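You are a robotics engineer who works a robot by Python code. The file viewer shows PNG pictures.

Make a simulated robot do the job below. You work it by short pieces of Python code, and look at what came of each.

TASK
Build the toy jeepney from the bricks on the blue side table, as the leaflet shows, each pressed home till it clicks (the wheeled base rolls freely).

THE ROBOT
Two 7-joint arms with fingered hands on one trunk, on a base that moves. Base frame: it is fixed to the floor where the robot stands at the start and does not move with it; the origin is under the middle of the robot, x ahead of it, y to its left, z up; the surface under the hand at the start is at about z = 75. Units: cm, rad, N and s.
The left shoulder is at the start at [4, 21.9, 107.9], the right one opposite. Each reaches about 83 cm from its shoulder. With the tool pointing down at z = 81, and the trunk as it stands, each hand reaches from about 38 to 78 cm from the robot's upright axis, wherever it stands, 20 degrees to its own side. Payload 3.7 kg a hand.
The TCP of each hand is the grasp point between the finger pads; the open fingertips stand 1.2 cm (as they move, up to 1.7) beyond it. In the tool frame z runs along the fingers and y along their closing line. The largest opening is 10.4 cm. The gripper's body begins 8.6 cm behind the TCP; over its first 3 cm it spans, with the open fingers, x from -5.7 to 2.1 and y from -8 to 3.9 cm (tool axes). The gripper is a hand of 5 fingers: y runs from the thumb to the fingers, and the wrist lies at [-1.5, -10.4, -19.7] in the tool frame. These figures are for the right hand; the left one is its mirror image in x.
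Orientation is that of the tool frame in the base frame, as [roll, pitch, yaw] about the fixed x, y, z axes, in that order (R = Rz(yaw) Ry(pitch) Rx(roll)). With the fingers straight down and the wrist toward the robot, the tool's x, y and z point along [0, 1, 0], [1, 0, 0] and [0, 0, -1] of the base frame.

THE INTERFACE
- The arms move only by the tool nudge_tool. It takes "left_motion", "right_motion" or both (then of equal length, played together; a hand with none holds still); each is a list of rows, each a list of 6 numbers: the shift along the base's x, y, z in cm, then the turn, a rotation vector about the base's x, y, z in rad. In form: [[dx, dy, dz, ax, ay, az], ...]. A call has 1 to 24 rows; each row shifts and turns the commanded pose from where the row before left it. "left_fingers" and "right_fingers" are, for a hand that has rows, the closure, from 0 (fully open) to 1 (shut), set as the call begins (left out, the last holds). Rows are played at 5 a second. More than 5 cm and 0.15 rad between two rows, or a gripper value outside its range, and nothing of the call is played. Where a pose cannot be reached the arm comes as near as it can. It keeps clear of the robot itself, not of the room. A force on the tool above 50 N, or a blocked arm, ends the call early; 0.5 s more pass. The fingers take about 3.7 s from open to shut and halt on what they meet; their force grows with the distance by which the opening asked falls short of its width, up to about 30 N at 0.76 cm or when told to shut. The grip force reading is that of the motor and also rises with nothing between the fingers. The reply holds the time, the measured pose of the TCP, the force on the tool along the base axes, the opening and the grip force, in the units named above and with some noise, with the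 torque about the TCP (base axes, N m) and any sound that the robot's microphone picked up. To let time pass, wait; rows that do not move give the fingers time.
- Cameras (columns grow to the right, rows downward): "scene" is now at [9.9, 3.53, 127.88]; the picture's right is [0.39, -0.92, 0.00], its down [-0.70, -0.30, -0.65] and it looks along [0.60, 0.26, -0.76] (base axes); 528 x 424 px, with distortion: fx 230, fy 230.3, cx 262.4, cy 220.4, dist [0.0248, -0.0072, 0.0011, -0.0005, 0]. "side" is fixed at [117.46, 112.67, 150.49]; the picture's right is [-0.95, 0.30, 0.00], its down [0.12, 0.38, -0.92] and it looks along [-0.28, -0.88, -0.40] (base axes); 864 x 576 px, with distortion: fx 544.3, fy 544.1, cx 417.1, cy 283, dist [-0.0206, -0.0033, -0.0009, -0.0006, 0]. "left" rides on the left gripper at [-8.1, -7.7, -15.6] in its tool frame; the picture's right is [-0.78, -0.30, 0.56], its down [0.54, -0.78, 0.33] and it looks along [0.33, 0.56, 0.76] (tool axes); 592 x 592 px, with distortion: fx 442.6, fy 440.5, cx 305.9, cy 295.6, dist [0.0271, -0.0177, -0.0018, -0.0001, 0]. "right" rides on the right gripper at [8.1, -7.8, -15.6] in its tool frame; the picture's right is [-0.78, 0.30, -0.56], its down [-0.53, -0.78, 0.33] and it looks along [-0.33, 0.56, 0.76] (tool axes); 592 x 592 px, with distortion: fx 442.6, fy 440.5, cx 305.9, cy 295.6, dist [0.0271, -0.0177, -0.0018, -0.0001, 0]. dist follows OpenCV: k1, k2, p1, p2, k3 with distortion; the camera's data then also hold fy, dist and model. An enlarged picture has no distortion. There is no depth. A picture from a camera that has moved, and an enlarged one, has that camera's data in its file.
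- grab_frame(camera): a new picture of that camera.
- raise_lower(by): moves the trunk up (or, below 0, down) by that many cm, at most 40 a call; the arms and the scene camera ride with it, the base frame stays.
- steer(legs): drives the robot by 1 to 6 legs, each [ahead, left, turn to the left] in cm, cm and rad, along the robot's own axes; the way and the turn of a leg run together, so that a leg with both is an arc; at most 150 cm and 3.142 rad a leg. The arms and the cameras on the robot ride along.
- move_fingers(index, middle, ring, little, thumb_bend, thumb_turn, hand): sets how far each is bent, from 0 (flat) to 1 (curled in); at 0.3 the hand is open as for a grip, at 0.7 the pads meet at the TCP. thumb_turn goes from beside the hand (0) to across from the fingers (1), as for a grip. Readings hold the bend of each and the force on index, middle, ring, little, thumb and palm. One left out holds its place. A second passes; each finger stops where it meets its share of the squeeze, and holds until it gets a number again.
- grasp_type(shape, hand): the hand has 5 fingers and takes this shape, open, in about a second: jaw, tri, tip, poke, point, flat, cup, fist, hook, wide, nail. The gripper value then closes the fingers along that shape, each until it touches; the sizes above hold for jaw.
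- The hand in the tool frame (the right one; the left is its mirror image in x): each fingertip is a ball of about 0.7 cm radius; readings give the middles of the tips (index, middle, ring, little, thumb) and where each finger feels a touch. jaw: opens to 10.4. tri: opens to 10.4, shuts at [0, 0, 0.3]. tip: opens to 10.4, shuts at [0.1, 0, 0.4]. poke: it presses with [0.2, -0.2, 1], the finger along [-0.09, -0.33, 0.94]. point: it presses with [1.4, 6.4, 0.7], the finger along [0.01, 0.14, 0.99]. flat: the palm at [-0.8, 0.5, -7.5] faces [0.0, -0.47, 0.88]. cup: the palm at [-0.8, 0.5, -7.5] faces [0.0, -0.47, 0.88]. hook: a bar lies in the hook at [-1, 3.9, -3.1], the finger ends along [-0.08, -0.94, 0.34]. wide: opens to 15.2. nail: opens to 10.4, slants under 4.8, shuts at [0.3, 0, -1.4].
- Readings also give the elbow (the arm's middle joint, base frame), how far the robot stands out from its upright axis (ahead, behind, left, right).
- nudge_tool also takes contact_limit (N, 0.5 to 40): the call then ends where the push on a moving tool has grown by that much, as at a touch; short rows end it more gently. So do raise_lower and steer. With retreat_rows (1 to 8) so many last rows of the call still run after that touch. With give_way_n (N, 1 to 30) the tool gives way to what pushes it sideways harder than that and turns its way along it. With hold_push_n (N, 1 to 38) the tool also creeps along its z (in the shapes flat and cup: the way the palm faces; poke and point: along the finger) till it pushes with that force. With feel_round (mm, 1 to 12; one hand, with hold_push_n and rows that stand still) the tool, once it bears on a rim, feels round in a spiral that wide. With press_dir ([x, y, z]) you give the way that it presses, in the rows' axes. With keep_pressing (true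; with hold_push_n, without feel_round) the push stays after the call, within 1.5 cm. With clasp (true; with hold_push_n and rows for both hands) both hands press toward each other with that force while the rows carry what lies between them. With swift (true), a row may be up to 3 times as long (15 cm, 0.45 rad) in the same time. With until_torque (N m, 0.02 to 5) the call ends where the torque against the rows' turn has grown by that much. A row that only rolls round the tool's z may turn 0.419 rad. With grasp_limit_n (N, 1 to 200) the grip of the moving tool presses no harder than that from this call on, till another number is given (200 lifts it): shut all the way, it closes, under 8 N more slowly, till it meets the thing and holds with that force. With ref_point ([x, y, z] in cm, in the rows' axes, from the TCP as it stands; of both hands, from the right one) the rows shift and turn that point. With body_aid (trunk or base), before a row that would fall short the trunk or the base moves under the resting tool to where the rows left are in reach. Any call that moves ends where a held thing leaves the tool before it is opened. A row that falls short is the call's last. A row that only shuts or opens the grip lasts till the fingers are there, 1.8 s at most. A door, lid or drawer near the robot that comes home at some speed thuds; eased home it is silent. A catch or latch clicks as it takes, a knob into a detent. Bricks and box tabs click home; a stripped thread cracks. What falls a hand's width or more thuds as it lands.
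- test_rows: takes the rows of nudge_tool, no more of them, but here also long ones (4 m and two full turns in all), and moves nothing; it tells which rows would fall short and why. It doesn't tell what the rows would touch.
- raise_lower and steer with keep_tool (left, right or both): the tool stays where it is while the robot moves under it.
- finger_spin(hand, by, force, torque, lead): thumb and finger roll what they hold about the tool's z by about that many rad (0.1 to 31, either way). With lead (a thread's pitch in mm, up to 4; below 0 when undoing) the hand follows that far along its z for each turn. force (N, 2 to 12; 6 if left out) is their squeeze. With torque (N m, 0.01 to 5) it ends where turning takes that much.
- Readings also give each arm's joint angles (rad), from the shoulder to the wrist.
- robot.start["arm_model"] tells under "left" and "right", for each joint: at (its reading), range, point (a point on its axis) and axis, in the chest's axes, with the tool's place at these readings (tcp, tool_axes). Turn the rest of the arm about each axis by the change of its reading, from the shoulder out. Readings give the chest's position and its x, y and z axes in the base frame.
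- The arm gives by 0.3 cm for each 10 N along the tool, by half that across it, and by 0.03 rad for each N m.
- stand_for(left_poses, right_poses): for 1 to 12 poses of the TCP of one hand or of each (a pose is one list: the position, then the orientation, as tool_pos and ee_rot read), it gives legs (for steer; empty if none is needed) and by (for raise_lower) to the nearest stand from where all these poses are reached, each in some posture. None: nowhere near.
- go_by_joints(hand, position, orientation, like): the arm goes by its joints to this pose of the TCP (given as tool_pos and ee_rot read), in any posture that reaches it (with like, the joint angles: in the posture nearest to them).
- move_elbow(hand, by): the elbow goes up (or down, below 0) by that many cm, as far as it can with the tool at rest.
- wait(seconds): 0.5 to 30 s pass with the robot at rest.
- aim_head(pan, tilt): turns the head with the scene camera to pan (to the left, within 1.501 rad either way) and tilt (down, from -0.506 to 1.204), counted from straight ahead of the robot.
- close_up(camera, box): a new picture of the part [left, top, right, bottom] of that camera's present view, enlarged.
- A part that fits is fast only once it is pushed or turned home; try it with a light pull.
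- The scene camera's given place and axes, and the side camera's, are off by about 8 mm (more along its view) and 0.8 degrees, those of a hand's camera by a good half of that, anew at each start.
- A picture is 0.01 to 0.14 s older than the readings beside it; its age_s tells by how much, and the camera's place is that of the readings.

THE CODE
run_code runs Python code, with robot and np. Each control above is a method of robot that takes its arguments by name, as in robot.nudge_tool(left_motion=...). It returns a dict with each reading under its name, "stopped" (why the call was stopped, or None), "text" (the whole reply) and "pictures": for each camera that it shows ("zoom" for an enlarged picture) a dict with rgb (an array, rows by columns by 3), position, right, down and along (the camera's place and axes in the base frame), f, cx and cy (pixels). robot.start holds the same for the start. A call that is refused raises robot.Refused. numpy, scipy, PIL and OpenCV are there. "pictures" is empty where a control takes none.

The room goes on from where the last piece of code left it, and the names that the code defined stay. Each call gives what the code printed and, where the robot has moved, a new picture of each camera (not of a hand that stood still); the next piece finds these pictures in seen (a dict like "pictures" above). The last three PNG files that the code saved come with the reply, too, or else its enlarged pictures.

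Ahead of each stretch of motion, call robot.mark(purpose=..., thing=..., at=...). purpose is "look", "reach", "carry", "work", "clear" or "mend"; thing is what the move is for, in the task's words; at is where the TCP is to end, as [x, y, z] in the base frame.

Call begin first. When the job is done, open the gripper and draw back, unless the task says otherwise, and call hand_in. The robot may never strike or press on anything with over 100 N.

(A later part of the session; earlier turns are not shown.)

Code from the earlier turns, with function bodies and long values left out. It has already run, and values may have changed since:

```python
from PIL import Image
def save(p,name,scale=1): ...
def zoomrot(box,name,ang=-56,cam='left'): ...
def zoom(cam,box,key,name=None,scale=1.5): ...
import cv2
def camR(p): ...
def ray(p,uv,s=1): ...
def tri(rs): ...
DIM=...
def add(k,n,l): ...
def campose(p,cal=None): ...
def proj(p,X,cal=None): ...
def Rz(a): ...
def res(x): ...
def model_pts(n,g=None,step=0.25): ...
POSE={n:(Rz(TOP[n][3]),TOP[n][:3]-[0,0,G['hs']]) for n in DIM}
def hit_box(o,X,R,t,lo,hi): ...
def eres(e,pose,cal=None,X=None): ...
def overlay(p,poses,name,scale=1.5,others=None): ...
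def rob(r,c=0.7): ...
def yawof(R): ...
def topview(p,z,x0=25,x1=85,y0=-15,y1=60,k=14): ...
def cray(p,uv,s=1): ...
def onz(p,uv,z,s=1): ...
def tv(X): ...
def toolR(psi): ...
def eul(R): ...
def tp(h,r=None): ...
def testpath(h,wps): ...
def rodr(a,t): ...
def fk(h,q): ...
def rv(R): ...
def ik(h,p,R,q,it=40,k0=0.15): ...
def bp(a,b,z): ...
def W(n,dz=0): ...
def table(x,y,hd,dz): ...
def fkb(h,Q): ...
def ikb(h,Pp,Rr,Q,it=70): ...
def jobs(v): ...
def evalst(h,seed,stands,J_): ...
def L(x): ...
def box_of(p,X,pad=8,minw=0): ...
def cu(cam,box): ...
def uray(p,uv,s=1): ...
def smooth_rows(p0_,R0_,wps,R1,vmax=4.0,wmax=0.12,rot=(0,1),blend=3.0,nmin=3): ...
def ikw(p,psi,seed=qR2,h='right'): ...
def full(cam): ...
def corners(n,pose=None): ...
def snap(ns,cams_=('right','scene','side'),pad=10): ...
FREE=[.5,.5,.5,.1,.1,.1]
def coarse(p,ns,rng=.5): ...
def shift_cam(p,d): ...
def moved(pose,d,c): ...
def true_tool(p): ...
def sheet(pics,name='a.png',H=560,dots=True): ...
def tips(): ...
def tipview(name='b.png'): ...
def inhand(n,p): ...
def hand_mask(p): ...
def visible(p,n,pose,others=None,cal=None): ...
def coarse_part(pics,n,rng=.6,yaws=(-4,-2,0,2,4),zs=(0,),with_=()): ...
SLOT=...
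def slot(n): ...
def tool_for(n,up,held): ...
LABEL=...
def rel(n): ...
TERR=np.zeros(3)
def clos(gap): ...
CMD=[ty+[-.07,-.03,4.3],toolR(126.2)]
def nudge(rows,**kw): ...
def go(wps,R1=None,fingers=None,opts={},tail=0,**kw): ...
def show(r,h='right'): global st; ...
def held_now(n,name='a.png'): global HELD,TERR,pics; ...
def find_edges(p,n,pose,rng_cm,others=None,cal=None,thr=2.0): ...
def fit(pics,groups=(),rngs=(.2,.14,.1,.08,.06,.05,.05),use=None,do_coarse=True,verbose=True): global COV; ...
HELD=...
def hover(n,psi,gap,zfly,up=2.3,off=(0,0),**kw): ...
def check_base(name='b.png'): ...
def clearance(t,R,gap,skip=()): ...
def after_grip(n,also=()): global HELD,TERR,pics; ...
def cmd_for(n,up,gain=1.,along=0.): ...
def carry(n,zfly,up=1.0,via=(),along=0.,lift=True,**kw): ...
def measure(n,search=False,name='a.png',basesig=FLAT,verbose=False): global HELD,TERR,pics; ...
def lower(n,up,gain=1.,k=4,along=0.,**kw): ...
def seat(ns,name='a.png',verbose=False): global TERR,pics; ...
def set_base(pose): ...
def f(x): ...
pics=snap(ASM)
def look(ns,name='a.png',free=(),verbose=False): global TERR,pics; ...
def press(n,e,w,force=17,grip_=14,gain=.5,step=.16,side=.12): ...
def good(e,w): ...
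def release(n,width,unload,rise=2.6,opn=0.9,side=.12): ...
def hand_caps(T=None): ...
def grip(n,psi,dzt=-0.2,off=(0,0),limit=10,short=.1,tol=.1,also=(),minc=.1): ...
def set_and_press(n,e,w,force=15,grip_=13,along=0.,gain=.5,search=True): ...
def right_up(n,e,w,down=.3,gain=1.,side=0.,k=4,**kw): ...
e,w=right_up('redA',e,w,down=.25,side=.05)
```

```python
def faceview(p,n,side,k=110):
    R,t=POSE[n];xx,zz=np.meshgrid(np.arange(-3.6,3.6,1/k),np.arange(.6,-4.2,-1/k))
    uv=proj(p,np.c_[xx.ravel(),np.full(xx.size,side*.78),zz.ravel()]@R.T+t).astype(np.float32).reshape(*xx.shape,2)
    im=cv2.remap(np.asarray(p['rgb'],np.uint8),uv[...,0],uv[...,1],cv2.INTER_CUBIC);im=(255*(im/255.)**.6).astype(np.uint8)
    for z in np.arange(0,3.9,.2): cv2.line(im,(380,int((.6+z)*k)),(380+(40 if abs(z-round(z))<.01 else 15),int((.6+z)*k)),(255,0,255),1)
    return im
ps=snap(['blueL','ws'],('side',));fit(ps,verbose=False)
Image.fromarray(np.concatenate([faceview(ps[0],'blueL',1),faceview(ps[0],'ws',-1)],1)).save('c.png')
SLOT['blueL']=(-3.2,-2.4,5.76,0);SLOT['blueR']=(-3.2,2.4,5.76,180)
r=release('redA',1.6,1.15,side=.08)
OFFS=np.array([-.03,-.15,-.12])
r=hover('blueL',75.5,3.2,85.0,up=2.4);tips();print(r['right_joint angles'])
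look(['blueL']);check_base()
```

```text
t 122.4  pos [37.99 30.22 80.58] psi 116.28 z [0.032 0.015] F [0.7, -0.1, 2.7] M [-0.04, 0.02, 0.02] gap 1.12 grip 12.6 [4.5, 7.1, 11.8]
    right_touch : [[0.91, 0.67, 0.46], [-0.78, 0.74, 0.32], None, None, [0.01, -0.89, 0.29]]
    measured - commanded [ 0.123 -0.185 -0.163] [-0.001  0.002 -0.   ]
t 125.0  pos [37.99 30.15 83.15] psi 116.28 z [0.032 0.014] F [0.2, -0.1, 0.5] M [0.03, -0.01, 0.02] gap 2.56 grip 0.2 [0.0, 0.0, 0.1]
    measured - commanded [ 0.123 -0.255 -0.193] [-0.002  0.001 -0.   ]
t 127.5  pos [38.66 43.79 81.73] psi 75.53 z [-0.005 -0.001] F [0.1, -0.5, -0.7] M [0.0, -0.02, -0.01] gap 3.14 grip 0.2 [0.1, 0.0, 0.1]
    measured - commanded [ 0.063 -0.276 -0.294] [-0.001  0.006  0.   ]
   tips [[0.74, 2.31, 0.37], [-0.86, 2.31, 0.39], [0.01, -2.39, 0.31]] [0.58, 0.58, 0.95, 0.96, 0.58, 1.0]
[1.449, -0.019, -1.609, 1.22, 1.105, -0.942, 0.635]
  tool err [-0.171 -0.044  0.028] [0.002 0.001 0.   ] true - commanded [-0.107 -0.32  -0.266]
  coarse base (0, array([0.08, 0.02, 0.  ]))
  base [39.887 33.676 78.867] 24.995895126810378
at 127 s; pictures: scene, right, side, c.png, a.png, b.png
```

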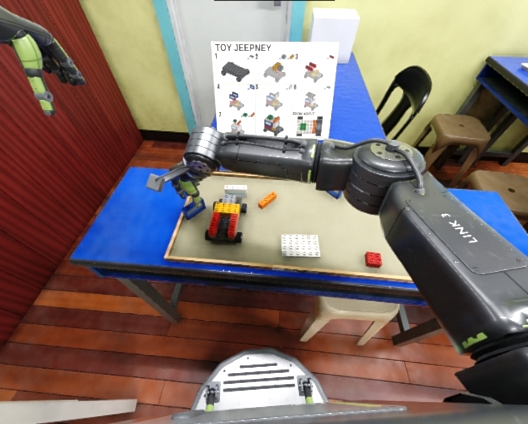

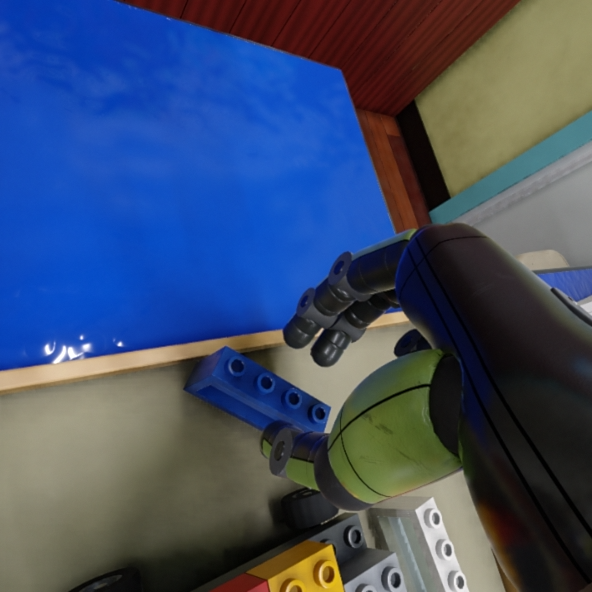

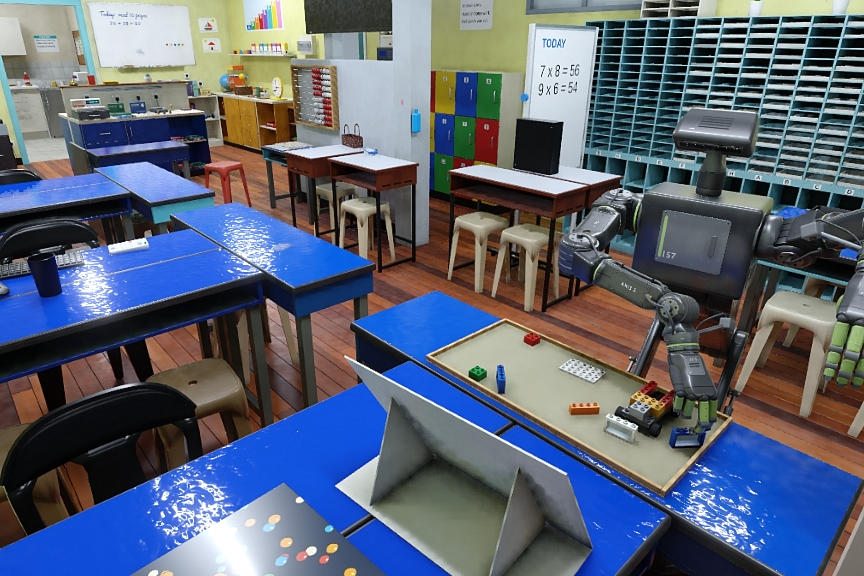

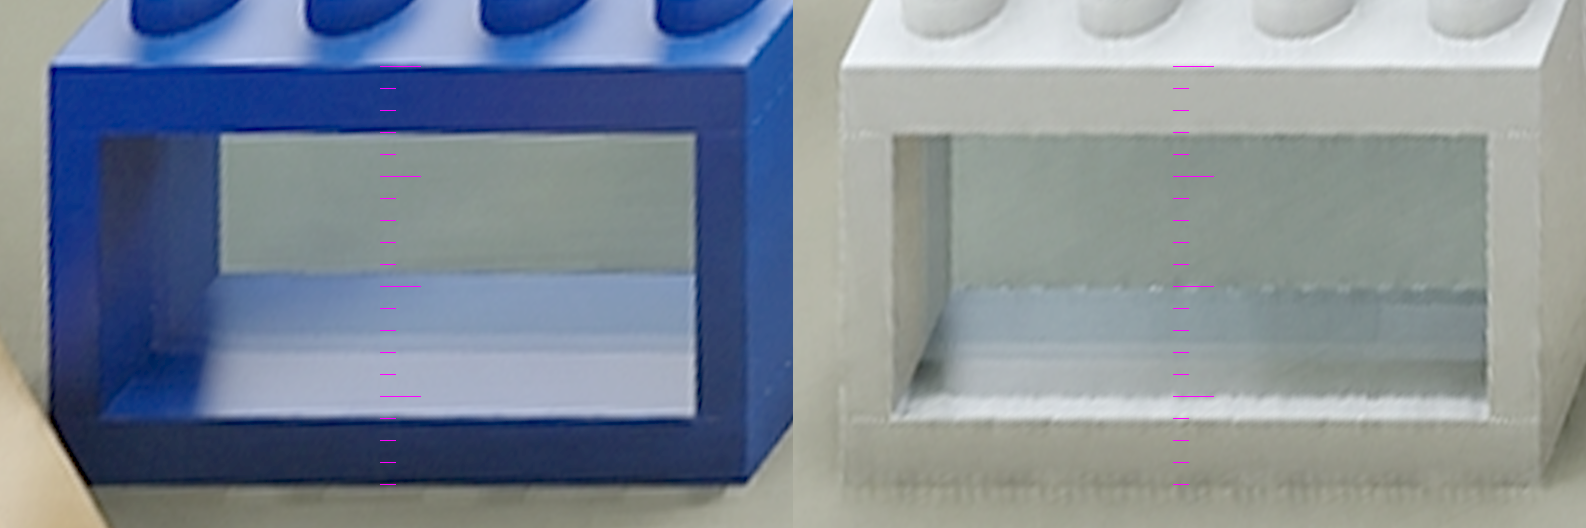

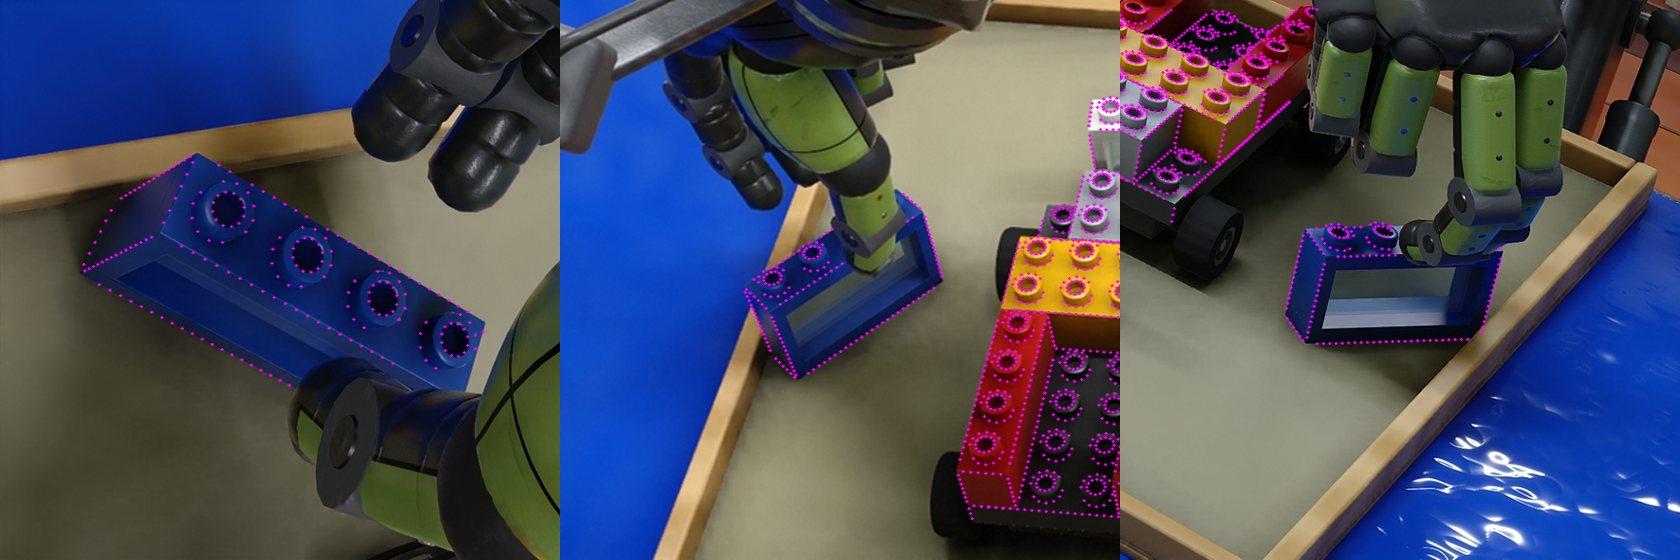

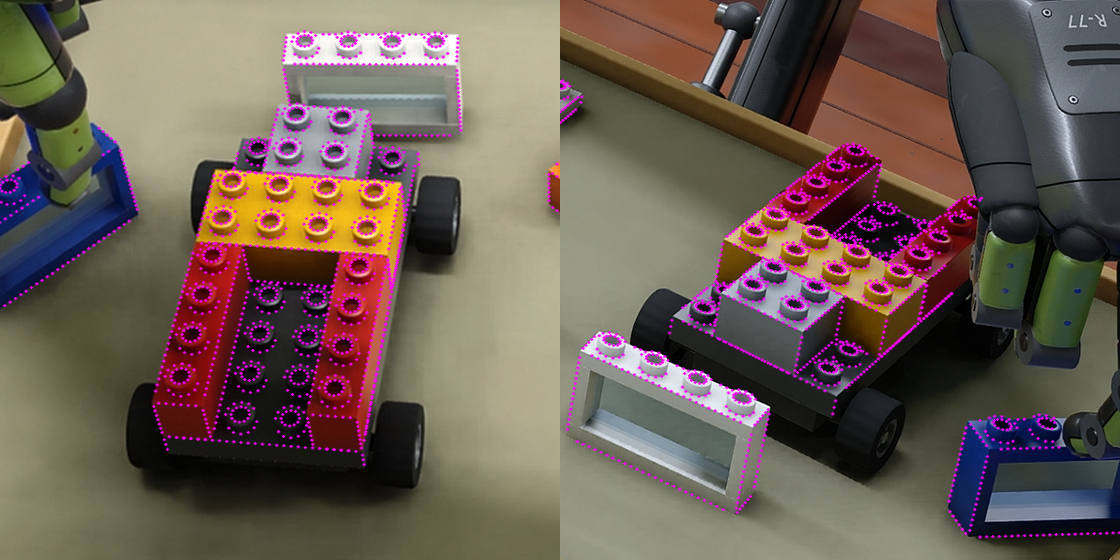

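```python
r=grip('blueL',75.5,.06,(0,-.06),limit=10,short=.04,tol=.08)
```

```text
clearance {'blueL': (0.71, 3)}
t 128.9  pos [38.9  43.95 79.6 ] psi 75.53 z [-0.005 -0.001] F [-0.3, 0.7, -0.7] M [0.01, -0.02, -0.01] gap 3.14 grip 0.0 [0.0, 0.0, 0.1]
    measured - commanded [ 0.241 -0.229 -0.269] [-0.001  0.006  0.   ]
  tool err [-0.092 -0.117 -0.13 ] [-0.     0.002 -0.001] true - commanded [ 0.149 -0.345 -0.399]
  left to go [-0.257  0.025  0.093]
t 129.5  pos [38.52 43.91 79.74] psi 75.53 z [-0.005 -0.002] F [-0.1, -0.7, -0.3] M [-0.01, 0.04, 0.0] gap 3.14 grip 0.0 [0.1, 0.1, 0.0]
    measured - commanded [ 0.118 -0.294 -0.223] [-0.001  0.005  0.   ]
t 131.4  pos [38.54 43.91 79.75] psi 75.53 z [-0.005 -0.001] F [0.16, 0.2, 0.31] M [0.01, 0.0, 0.02] gap 0.96 grip 10.3 [4.2, 5.8, 9.9]
    right_touch : [[0.88, 0.73, 0.39], [-0.74, 0.83, 0.44], None, None, [-0.06, -0.66, 0.31]]
    measured - commanded [ 0.138 -0.294 -0.213] [-0.001  0.006  0.   ]
   tips [[0.81, 1.28, 0.44], [-0.82, 1.28, 0.51], [0.05, -1.35, 0.33]] [0.65, 0.65, 0.99, 1.0, 0.67, 1.0]
  coarse blueL (-2, array([-0.  ,  0.06,  0.  ]))
  in tool: top middle [-0.084  0.167  0.174] up [ 0.004  0.026 -1.   ] x [-1.    -0.018 -0.005] | tool err [-0.102 -0.086 -0.031]
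at 131 s; pictures: scene, right, side, a.png
```

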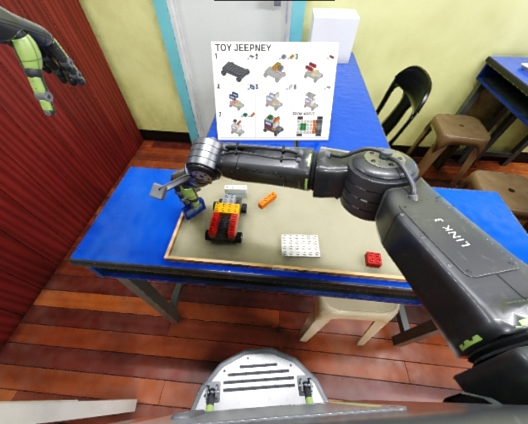

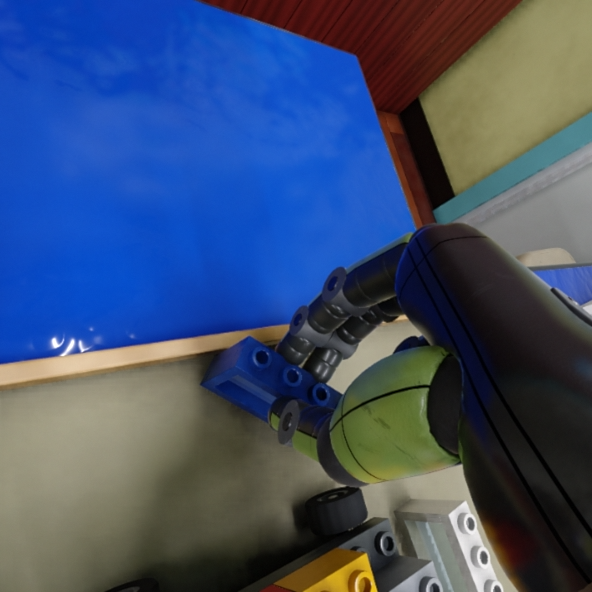

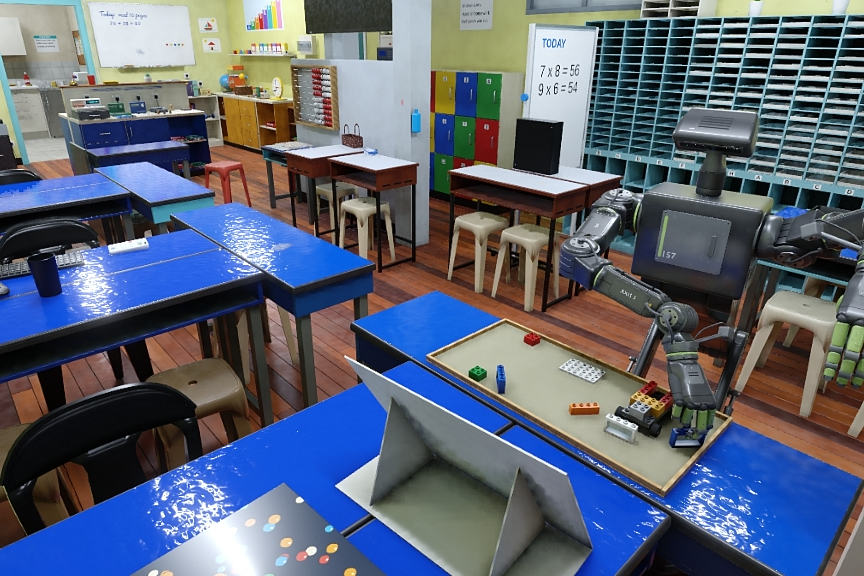

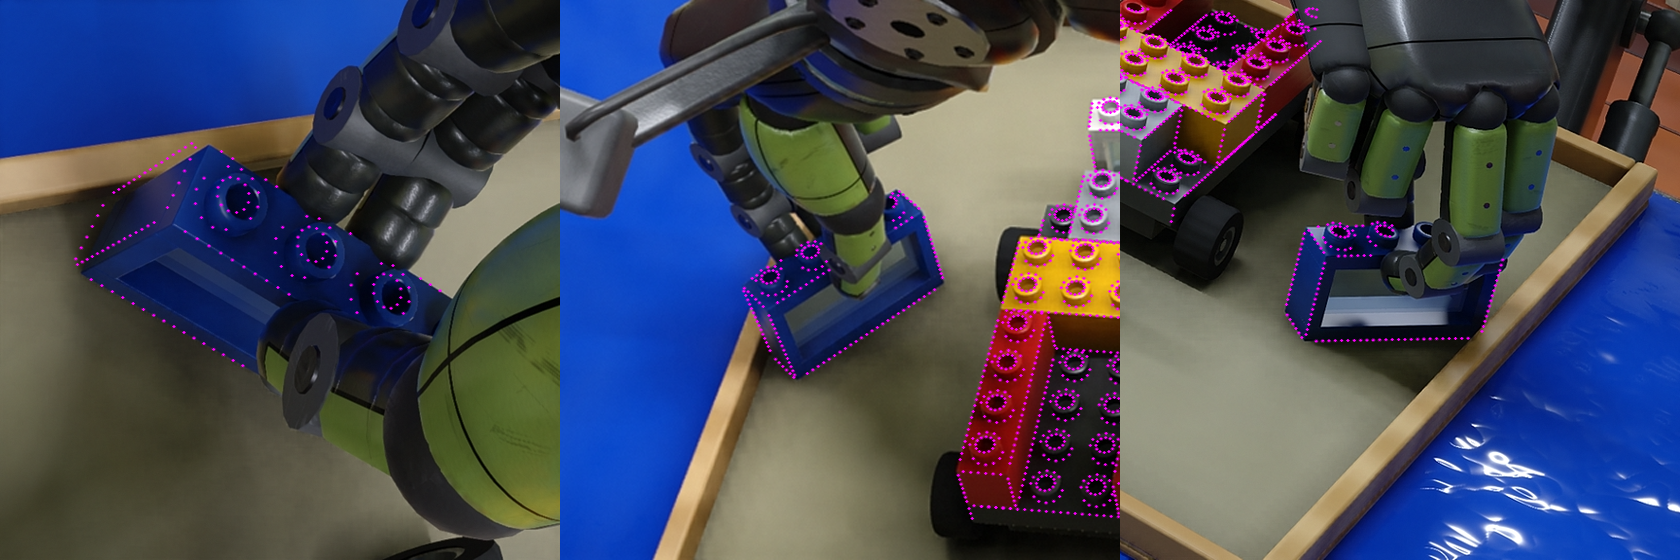

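```python
def after_grip(n,also=()):
    global HELD,pics,TERR
    pics=snap([n,*also],pad=24);fit(pics[1:],use=[m for m in POSE if m!=n],verbose=False);coarse_part(pics[1:],n,.45,(-6,-4,-2,0,2,4,6))
    fit(pics[:1],verbose=False)
    fit(pics,[([n],FREE)],do_coarse=False,verbose=False);sheet(pics,'c.png');HELD=inhand(n,pics[0]);TERR=true_tool(pics[0])[0]-tp('right')[0]
after_grip('blueL')
if HELD[1][2]<.2:
    r=carry('blueL',88.0,up=1.2,rot=(.25,.9),vmax=2.2,blend=3);tips()
    if not r['stopped']: e,w=measure('blueL',True)
```

```text
coarse blueL (0, array([ 0.03, -0.03,  0.  ]))
  in tool: top middle [-0.268  0.149  0.155] up [ 0.007  0.024 -1.   ] x [-1.    -0.017 -0.008] | tool err [-0.274 -0.022 -0.045]
  clearance at the place {}
t 134.6  pos [38.08 30.13 85.96] psi 115.76 z [-0.013  0.02 ] F [0.2, -0.3, 0.0] M [0.01, -0.04, 0.0] gap 1.01 grip 9.7 [4.4, 5.9, 10.0]
    right_touch : [[0.83, 0.87, 0.42], [-0.91, 0.82, 0.34], None, None, [0.02, -0.67, 0.29]]
    measured - commanded [ 0.116 -0.081 -0.279] [-0.006  0.002 -0.004]
   tips [[0.81, 1.28, 0.44], [-1.0, 1.29, 0.41], [0.05, -1.35, 0.33]] [0.65, 0.65, 1.0, 1.0, 0.67, 1.0]
  coarse base (0, array([0.02, 0.02, 0.  ]))
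  coarse blueL (-1.5, array([-0.12, -0.24,  0.  ]))
  in tool: top middle [-0.058  0.036  0.184] up [ 0.02   0.03  -0.999] x [-0.999 -0.034 -0.021] | tool err [-0.096 -0.071  0.012]
  blueL off its place (along, across, up) [ 0.077 -0.055  1.161] turn deg [-0.284 -0.976 -1.14 ] | base [39.879 33.675 78.868] 24.98
at 135 s; pictures: scene, right, side, c.png, a.png
```

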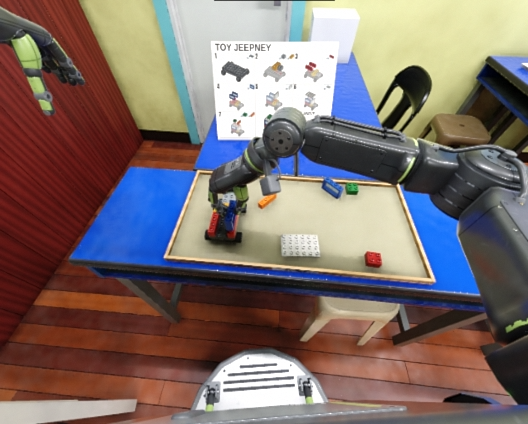

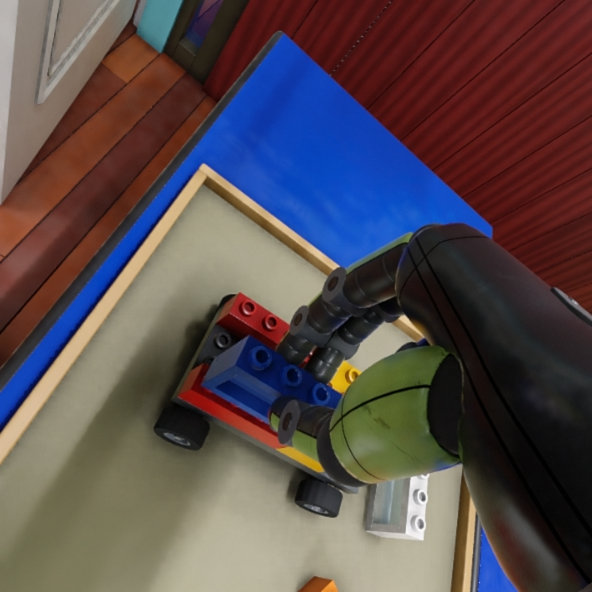

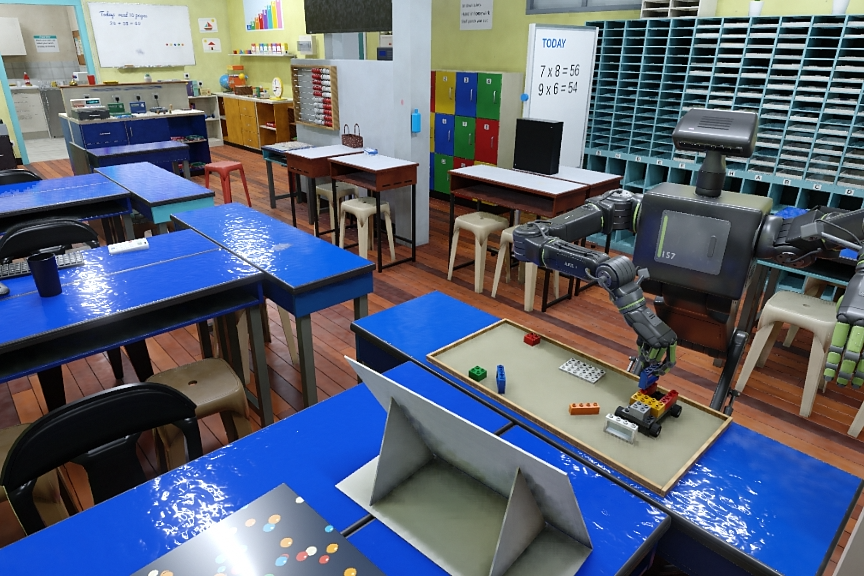

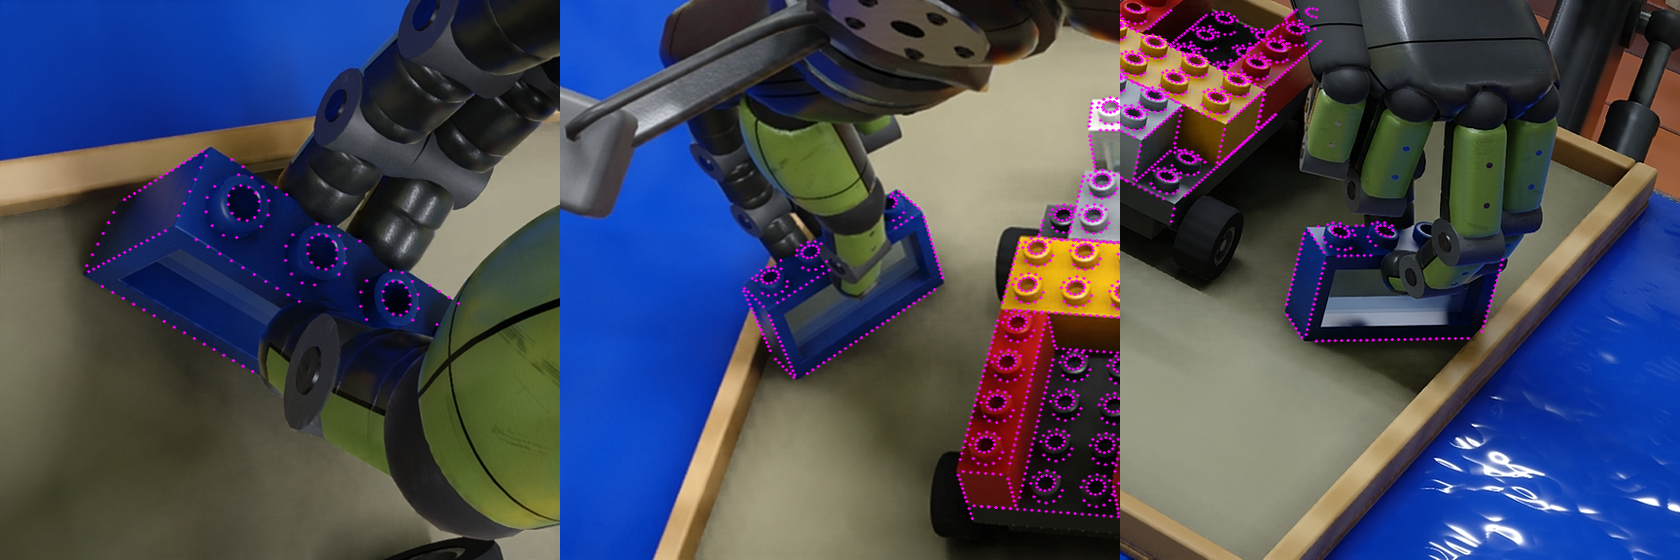

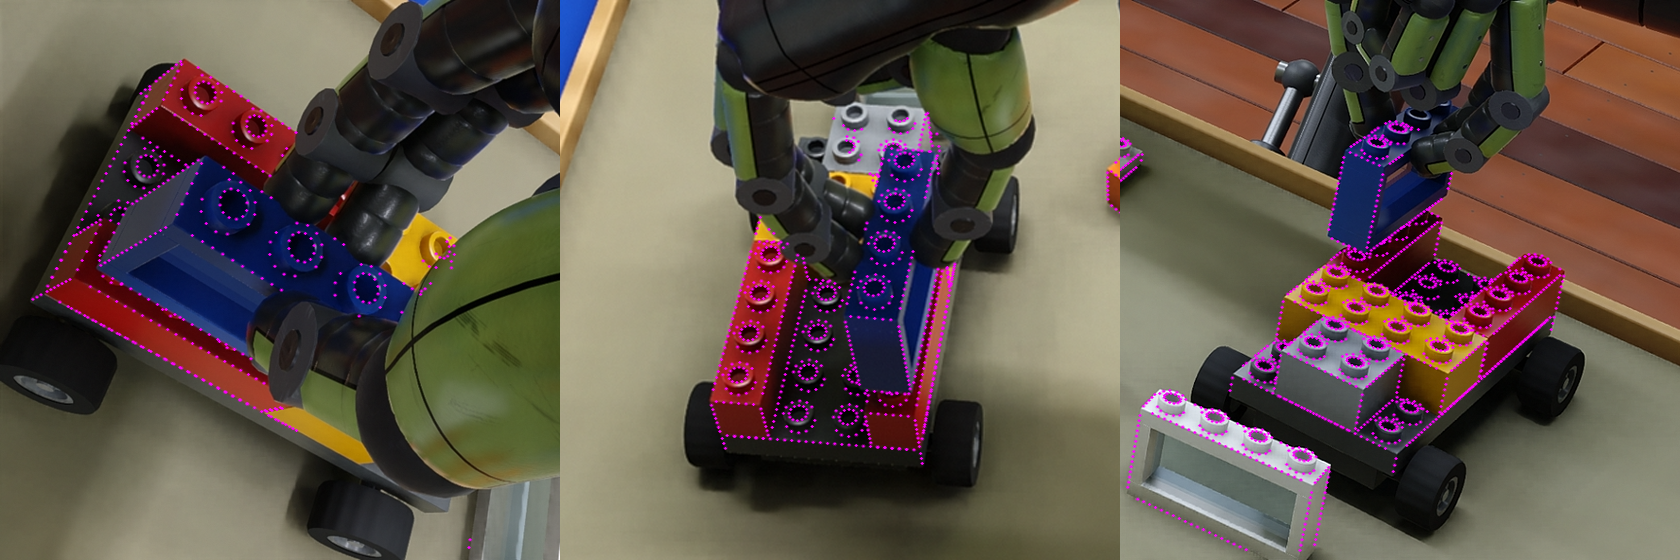

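```python
def set_and_press(n,e,w,force=16,grip_=13,along=0.,gain=.5,search=True,side=.08,sdir=None):
    Rb_=POSE['base'][0];ww=-Rb_@w*gain;tt=tp('right')[0]+TERR;arm=tt-(POSE[n][1]-POSE[n][0][:,2]*DIM[n][2])
    c=-Rb_@[e[0]-along,e[1],0]+np.cross(ww,arm);d=e[2]-.2-.03;k=max(2,int(np.ceil(d/.13)))
    robot.mark(purpose='work',thing=LABEL[n],at=L(tt+c-[0,0,e[2]]))
    r=nudge([np.r_[c[:2],-.03,ww]]+[[0,0,-d/k,0,0,0]]*k);e,w=measure(n,search)
    if np.abs(e[:2]).max()<.06 and abs(np.degrees(w[2]))<1 and e[2]<.39 and np.degrees(np.abs(w)).max()<2.5: e,w=push(n,force,grip_,side,search)
    return e,w
def push(n,force=16,grip_=13,side=.08,search=True):
    d=.2+force/15.5;k=int(np.ceil(d/.17));Rt=tp('right')[1]
    r=nudge([np.r_[-side*d*Rt[:2,1],-d,Rt[:,0]*.007*d]/k]*k+[[0]*6]*2,right_fingers=1.0,grasp_limit_n=grip_);return measure(n,search)
r=lower('blueL',.58,gain=.9);e,w=measure('blueL',True)
if good(e,w): e,w=set_and_press('blueL',e,w)
```

```text
t 135.8  pos [38.19 30.16 85.38] psi 116.79 z [-0.029  0.022] F [-0.7, -0.4, 0.6] M [0.01, 0.0, 0.0] gap 1.11 grip 10.2 [4.5, 5.6, 10.1]
    right_touch : [[0.89, 0.76, 0.26], [-0.89, 0.76, 0.35], None, None, [0.02, -0.78, 0.35]]
    measured - commanded [ 0.254 -0.077 -0.28 ] [-0.001  0.002 -0.003]
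  coarse base (0, array([0.02, 0.02, 0.  ]))
  coarse blueL (3, array([0.12, 0.06, 0.  ]))
  in tool: top middle [-0.071 -0.048  0.07 ] up [-0.025  0.015 -1.   ] x [-1.     0.012  0.025] | tool err [-0.162 -0.063  0.004]
  blueL off its place (along, across, up) [-0.077 -0.043  0.687] turn deg [0.975 2.335 2.625] | base [39.88  33.675 78.868] 24.97
at 136 s; pictures: scene, right, side, a.png
```

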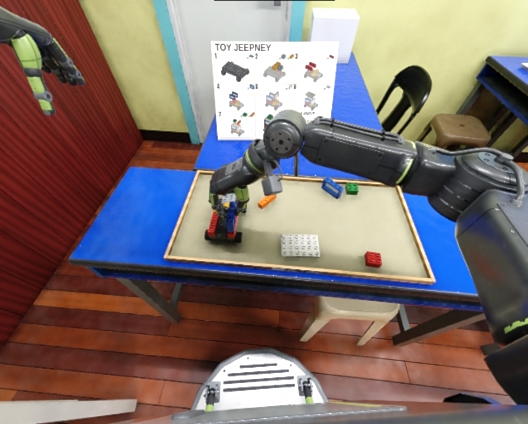

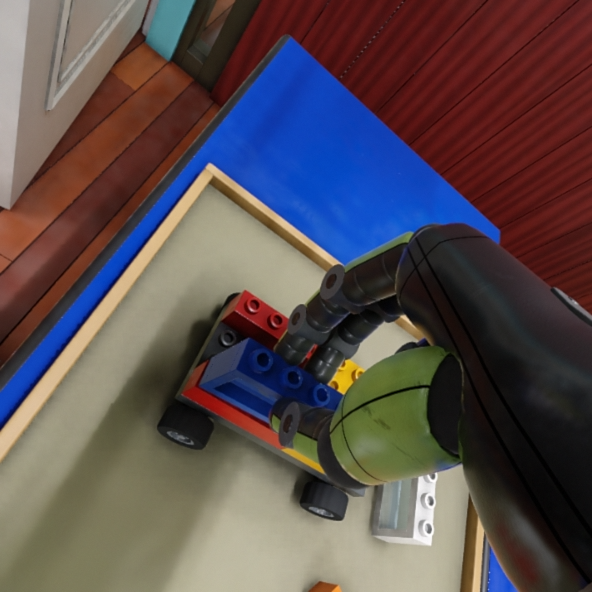

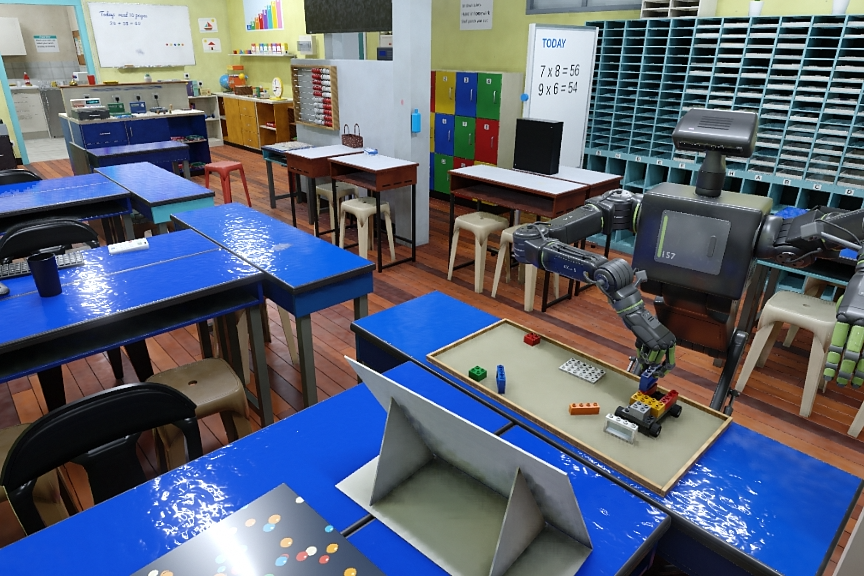

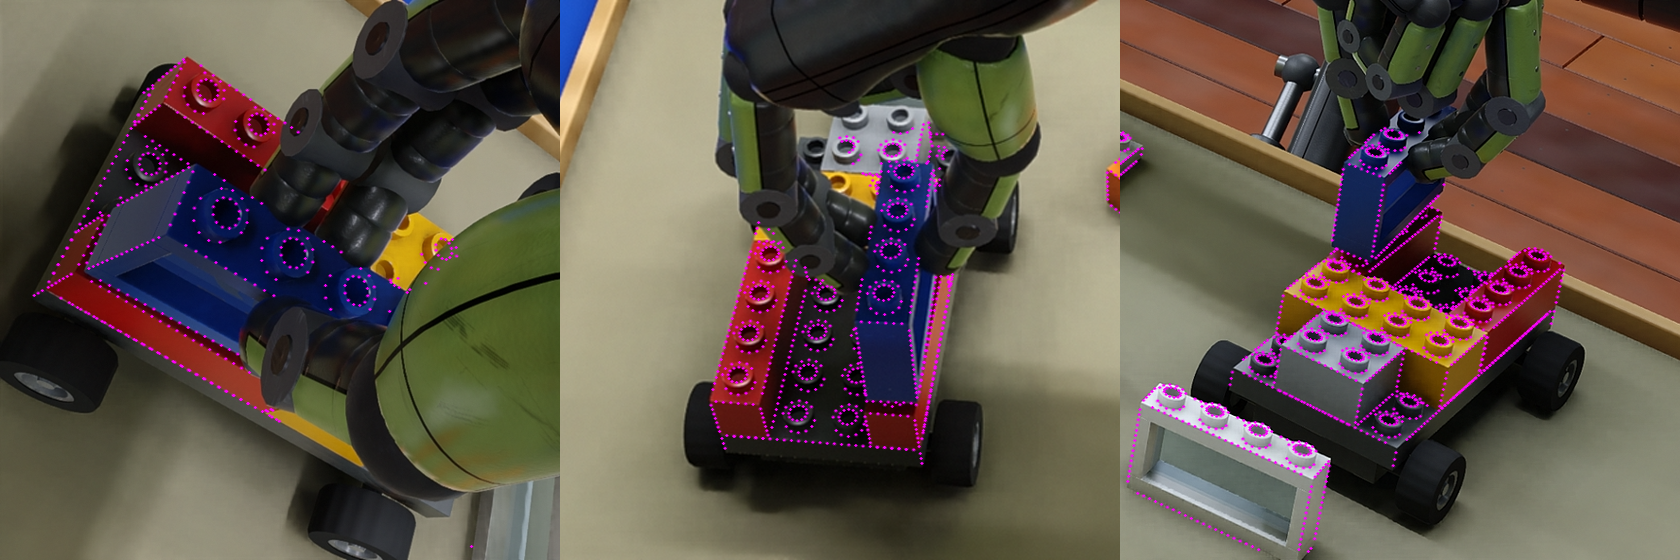

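```python
r=lower('blueL',.53,gain=1.0,k=3);tips();e,w=measure('blueL',True)
if good(e,w): e,w=set_and_press('blueL',e,w)
```

```text
t 136.7  pos [37.95 30.11 85.33] psi 114.33 z [0.015 0.02 ] F [-0.2, 0.6, -0.3] M [-0.03, 0.0, -0.02] gap 1.11 grip 10.2 [4.4, 5.7, 10.1]
    right_touch : [[0.85, 0.79, 0.28], [-0.93, 0.83, 0.48], None, None, [-0.02, -0.82, 0.38]]
    measured - commanded [ 0.134 -0.191 -0.173] [-0.005  0.003 -0.001]
   tips [[0.9, 1.26, 0.31], [-1.0, 1.29, 0.41], [0.05, -1.35, 0.33]] [0.66, 0.66, 1.0, 1.0, 0.66, 1.0]
  coarse base (0, array([0.02, 0.02, 0.  ]))
  coarse blueL (0, array([ 0.18,  0.12, -0.15]))
  in tool: top middle [-0.231 -0.034  0.175] up [-0.023  0.013 -1.   ] x [-1.     0.013  0.024] | tool err [-0.174 -0.022 -0.012]
  blueL off its place (along, across, up) [0.004 0.003 0.519] turn deg [0.    0.129 0.13 ] | base [39.879 33.675 78.868] 24.98
t 137.8  pos [37.93 30.12 85.07] psi 114.33 z [0.017 0.021] F [-0.1, 0.0, 2.2] M [0.03, -0.03, 0.01] gap 1.14 grip 10.0 [4.9, 5.4, 10.4]
    right_touch : [[0.93, 0.8, 0.35], [-0.9, 0.86, 0.47], None, None, [-0.08, -0.72, 0.27]]
    measured - commanded [ 0.121 -0.176 -0.114] [-0.004  0.002  0.   ]
  coarse base (0, array([0.02, 0.02, 0.  ]))
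  coarse blueL (0, array([-0.06,  0.  , -0.15]))
  in tool: top middle [-0.177 -0.024  0.285] up [-0.023  0.022 -1.   ] x [-1.     0.008  0.023] | tool err [-0.122 -0.012  0.195]
  blueL off its place (along, across, up) [-0.008 -0.007  0.355] turn deg [-0.4    0.004 -0.125] | base [39.884 33.677 78.868] 24.98
t 140.2  pos [38.16 30.21 84.6 ] psi 114.33 z [0.019 0.028] F [0.22, -0.67, 15.14] M [-0.01, 0.01, 0.03] gap 0.97 grip 13.4 [6.9, 7.8, 15.7]
    right_touch : [[0.8, 0.81, 0.28], [-0.84, 0.71, 0.33], None, None, [0.0, -0.81, 0.28]]
    heard : click
    measured - commanded [0.31  0.004 0.648] [0.01  0.003 0.001]
  coarse base (0, array([0.14, 0.08, 0.  ]))
  coarse blueL (0, array([-0.06,  0.18,  0.3 ]))
  in tool: top middle [-0.161  0.143 -0.057] up [-0.03   0.024 -0.999] x [-1.     0.008  0.03 ] | tool err [-0.088 -0.163 -0.009]
  blueL off its place (along, across, up) [-0.006 -0.009  0.025] turn deg [-0.391  0.109 -0.114] | base [40.05  33.753 78.869] 24.99
at 140 s; pictures: scene, right, side, a.png
```

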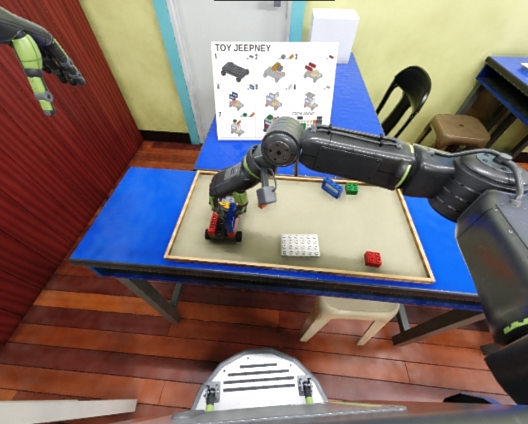

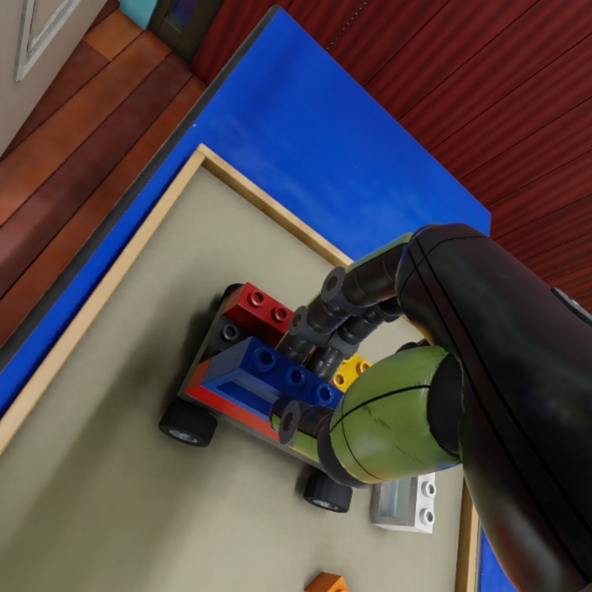

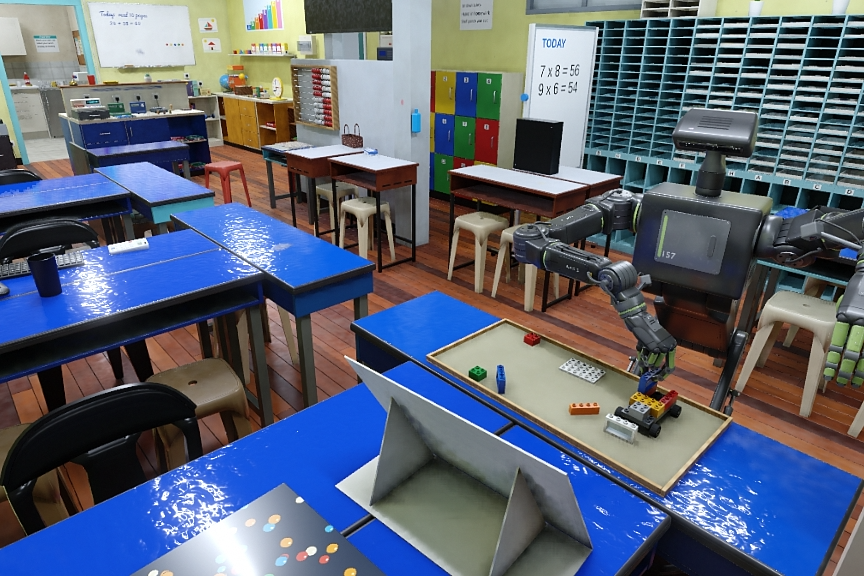

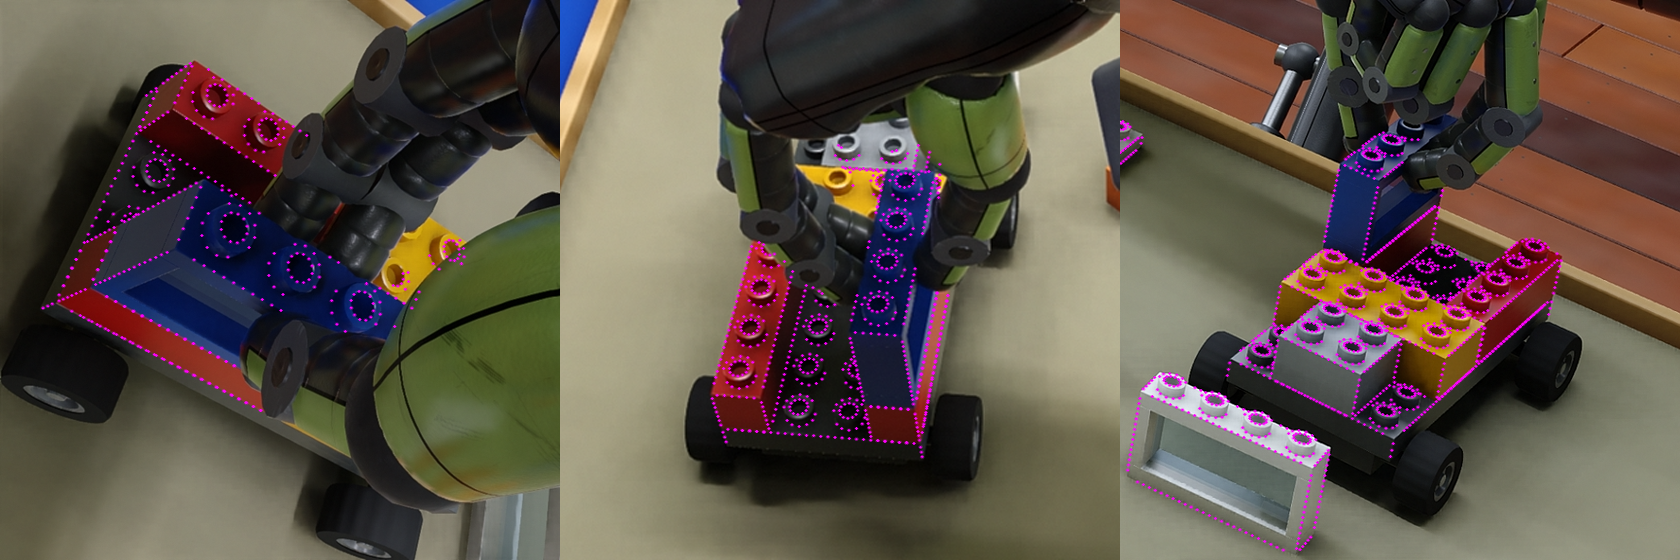

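```python
r=release('blueL',1.6,.92,side=.06)
OFFS=np.array([-.03,-.17,-.18])
psi=yawof(POSE['blueR'][0])-90;print(psi)
def hover2(n,psi,gap,wps,up=2.4,off=(0,0),**kw):
    R1=toolR(psi);t=POSE[n][1]+R1@[off[0],off[1],0];robot.mark(purpose='reach',thing=LABEL[n],at=L(t));t=t-OFFS
    return go([*wps,t+[0,0,up]],R1,fingers=clos(gap),**{**dict(vmax=3,rot=(.04,.94)),**kw})
tb_=POSE['blueR'][1]
r=hover2('blueR',psi,3.2,[CMD[0]+[1.5,-1,1.2],tb_+[-1.5,1,6.5]],wmax=.14);tips();print(r['right_joint angles'])
look(['blueR','green']);check_base()
```

```text
t 141.1  pos [37.93 30.16 84.66] psi 114.33 z [0.018 0.018] F [0.1, 0.3, 0.9] M [-0.01, 0.04, 0.02] gap 1.08 grip 12.7 [6.1, 7.1, 13.3]
    right_touch : [[0.75, 0.73, 0.26], [-0.82, 0.81, 0.37], None, None, [0.04, -0.77, 0.36]]
    measured - commanded [ 0.08  -0.101 -0.212] [0.    0.004 0.   ]
t 144.0  pos [37.97 30.06 87.29] psi 114.33 z [0.019 0.016] F [-0.1, 0.6, -0.3] M [0.04, -0.01, -0.03] gap 2.42 grip 0.0 [0.1, 0.0, 0.1]
    measured - commanded [ 0.12  -0.201 -0.182] [-0.002  0.003  0.   ]
-20.50117554095621
t 148.7  pos [66.04 12.93 81.77] psi -20.21 z [-0.005  0.004] F [0.6, 0.2, 0.3] M [0.01, 0.03, -0.04] gap 2.89 grip 0.0 [0.0, 0.1, 0.0]
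    measured - commanded [ 0.223 -0.331 -0.313] [0.004 0.005 0.005]
   tips [[0.92, 2.28, 0.37], [-0.87, 2.33, 0.36], [-0.05, -2.45, 0.3]] [0.57, 0.58, 0.95, 0.96, 0.58, 1.0]
[1.405, 0.592, -1.513, 1.442, 0.81, -1.648, 1.77]
  tool err [-0.12 -0.07 -0.05] [-0.001  0.001 -0.001] true - commanded [ 0.104 -0.4   -0.363]
  coarse base (0, array([-0.1 , -0.04,  0.  ]))
  base [39.946 33.702 78.87 ] 24.992363788850543
at 149 s; pictures: scene, right, side, a.png, b.png
```

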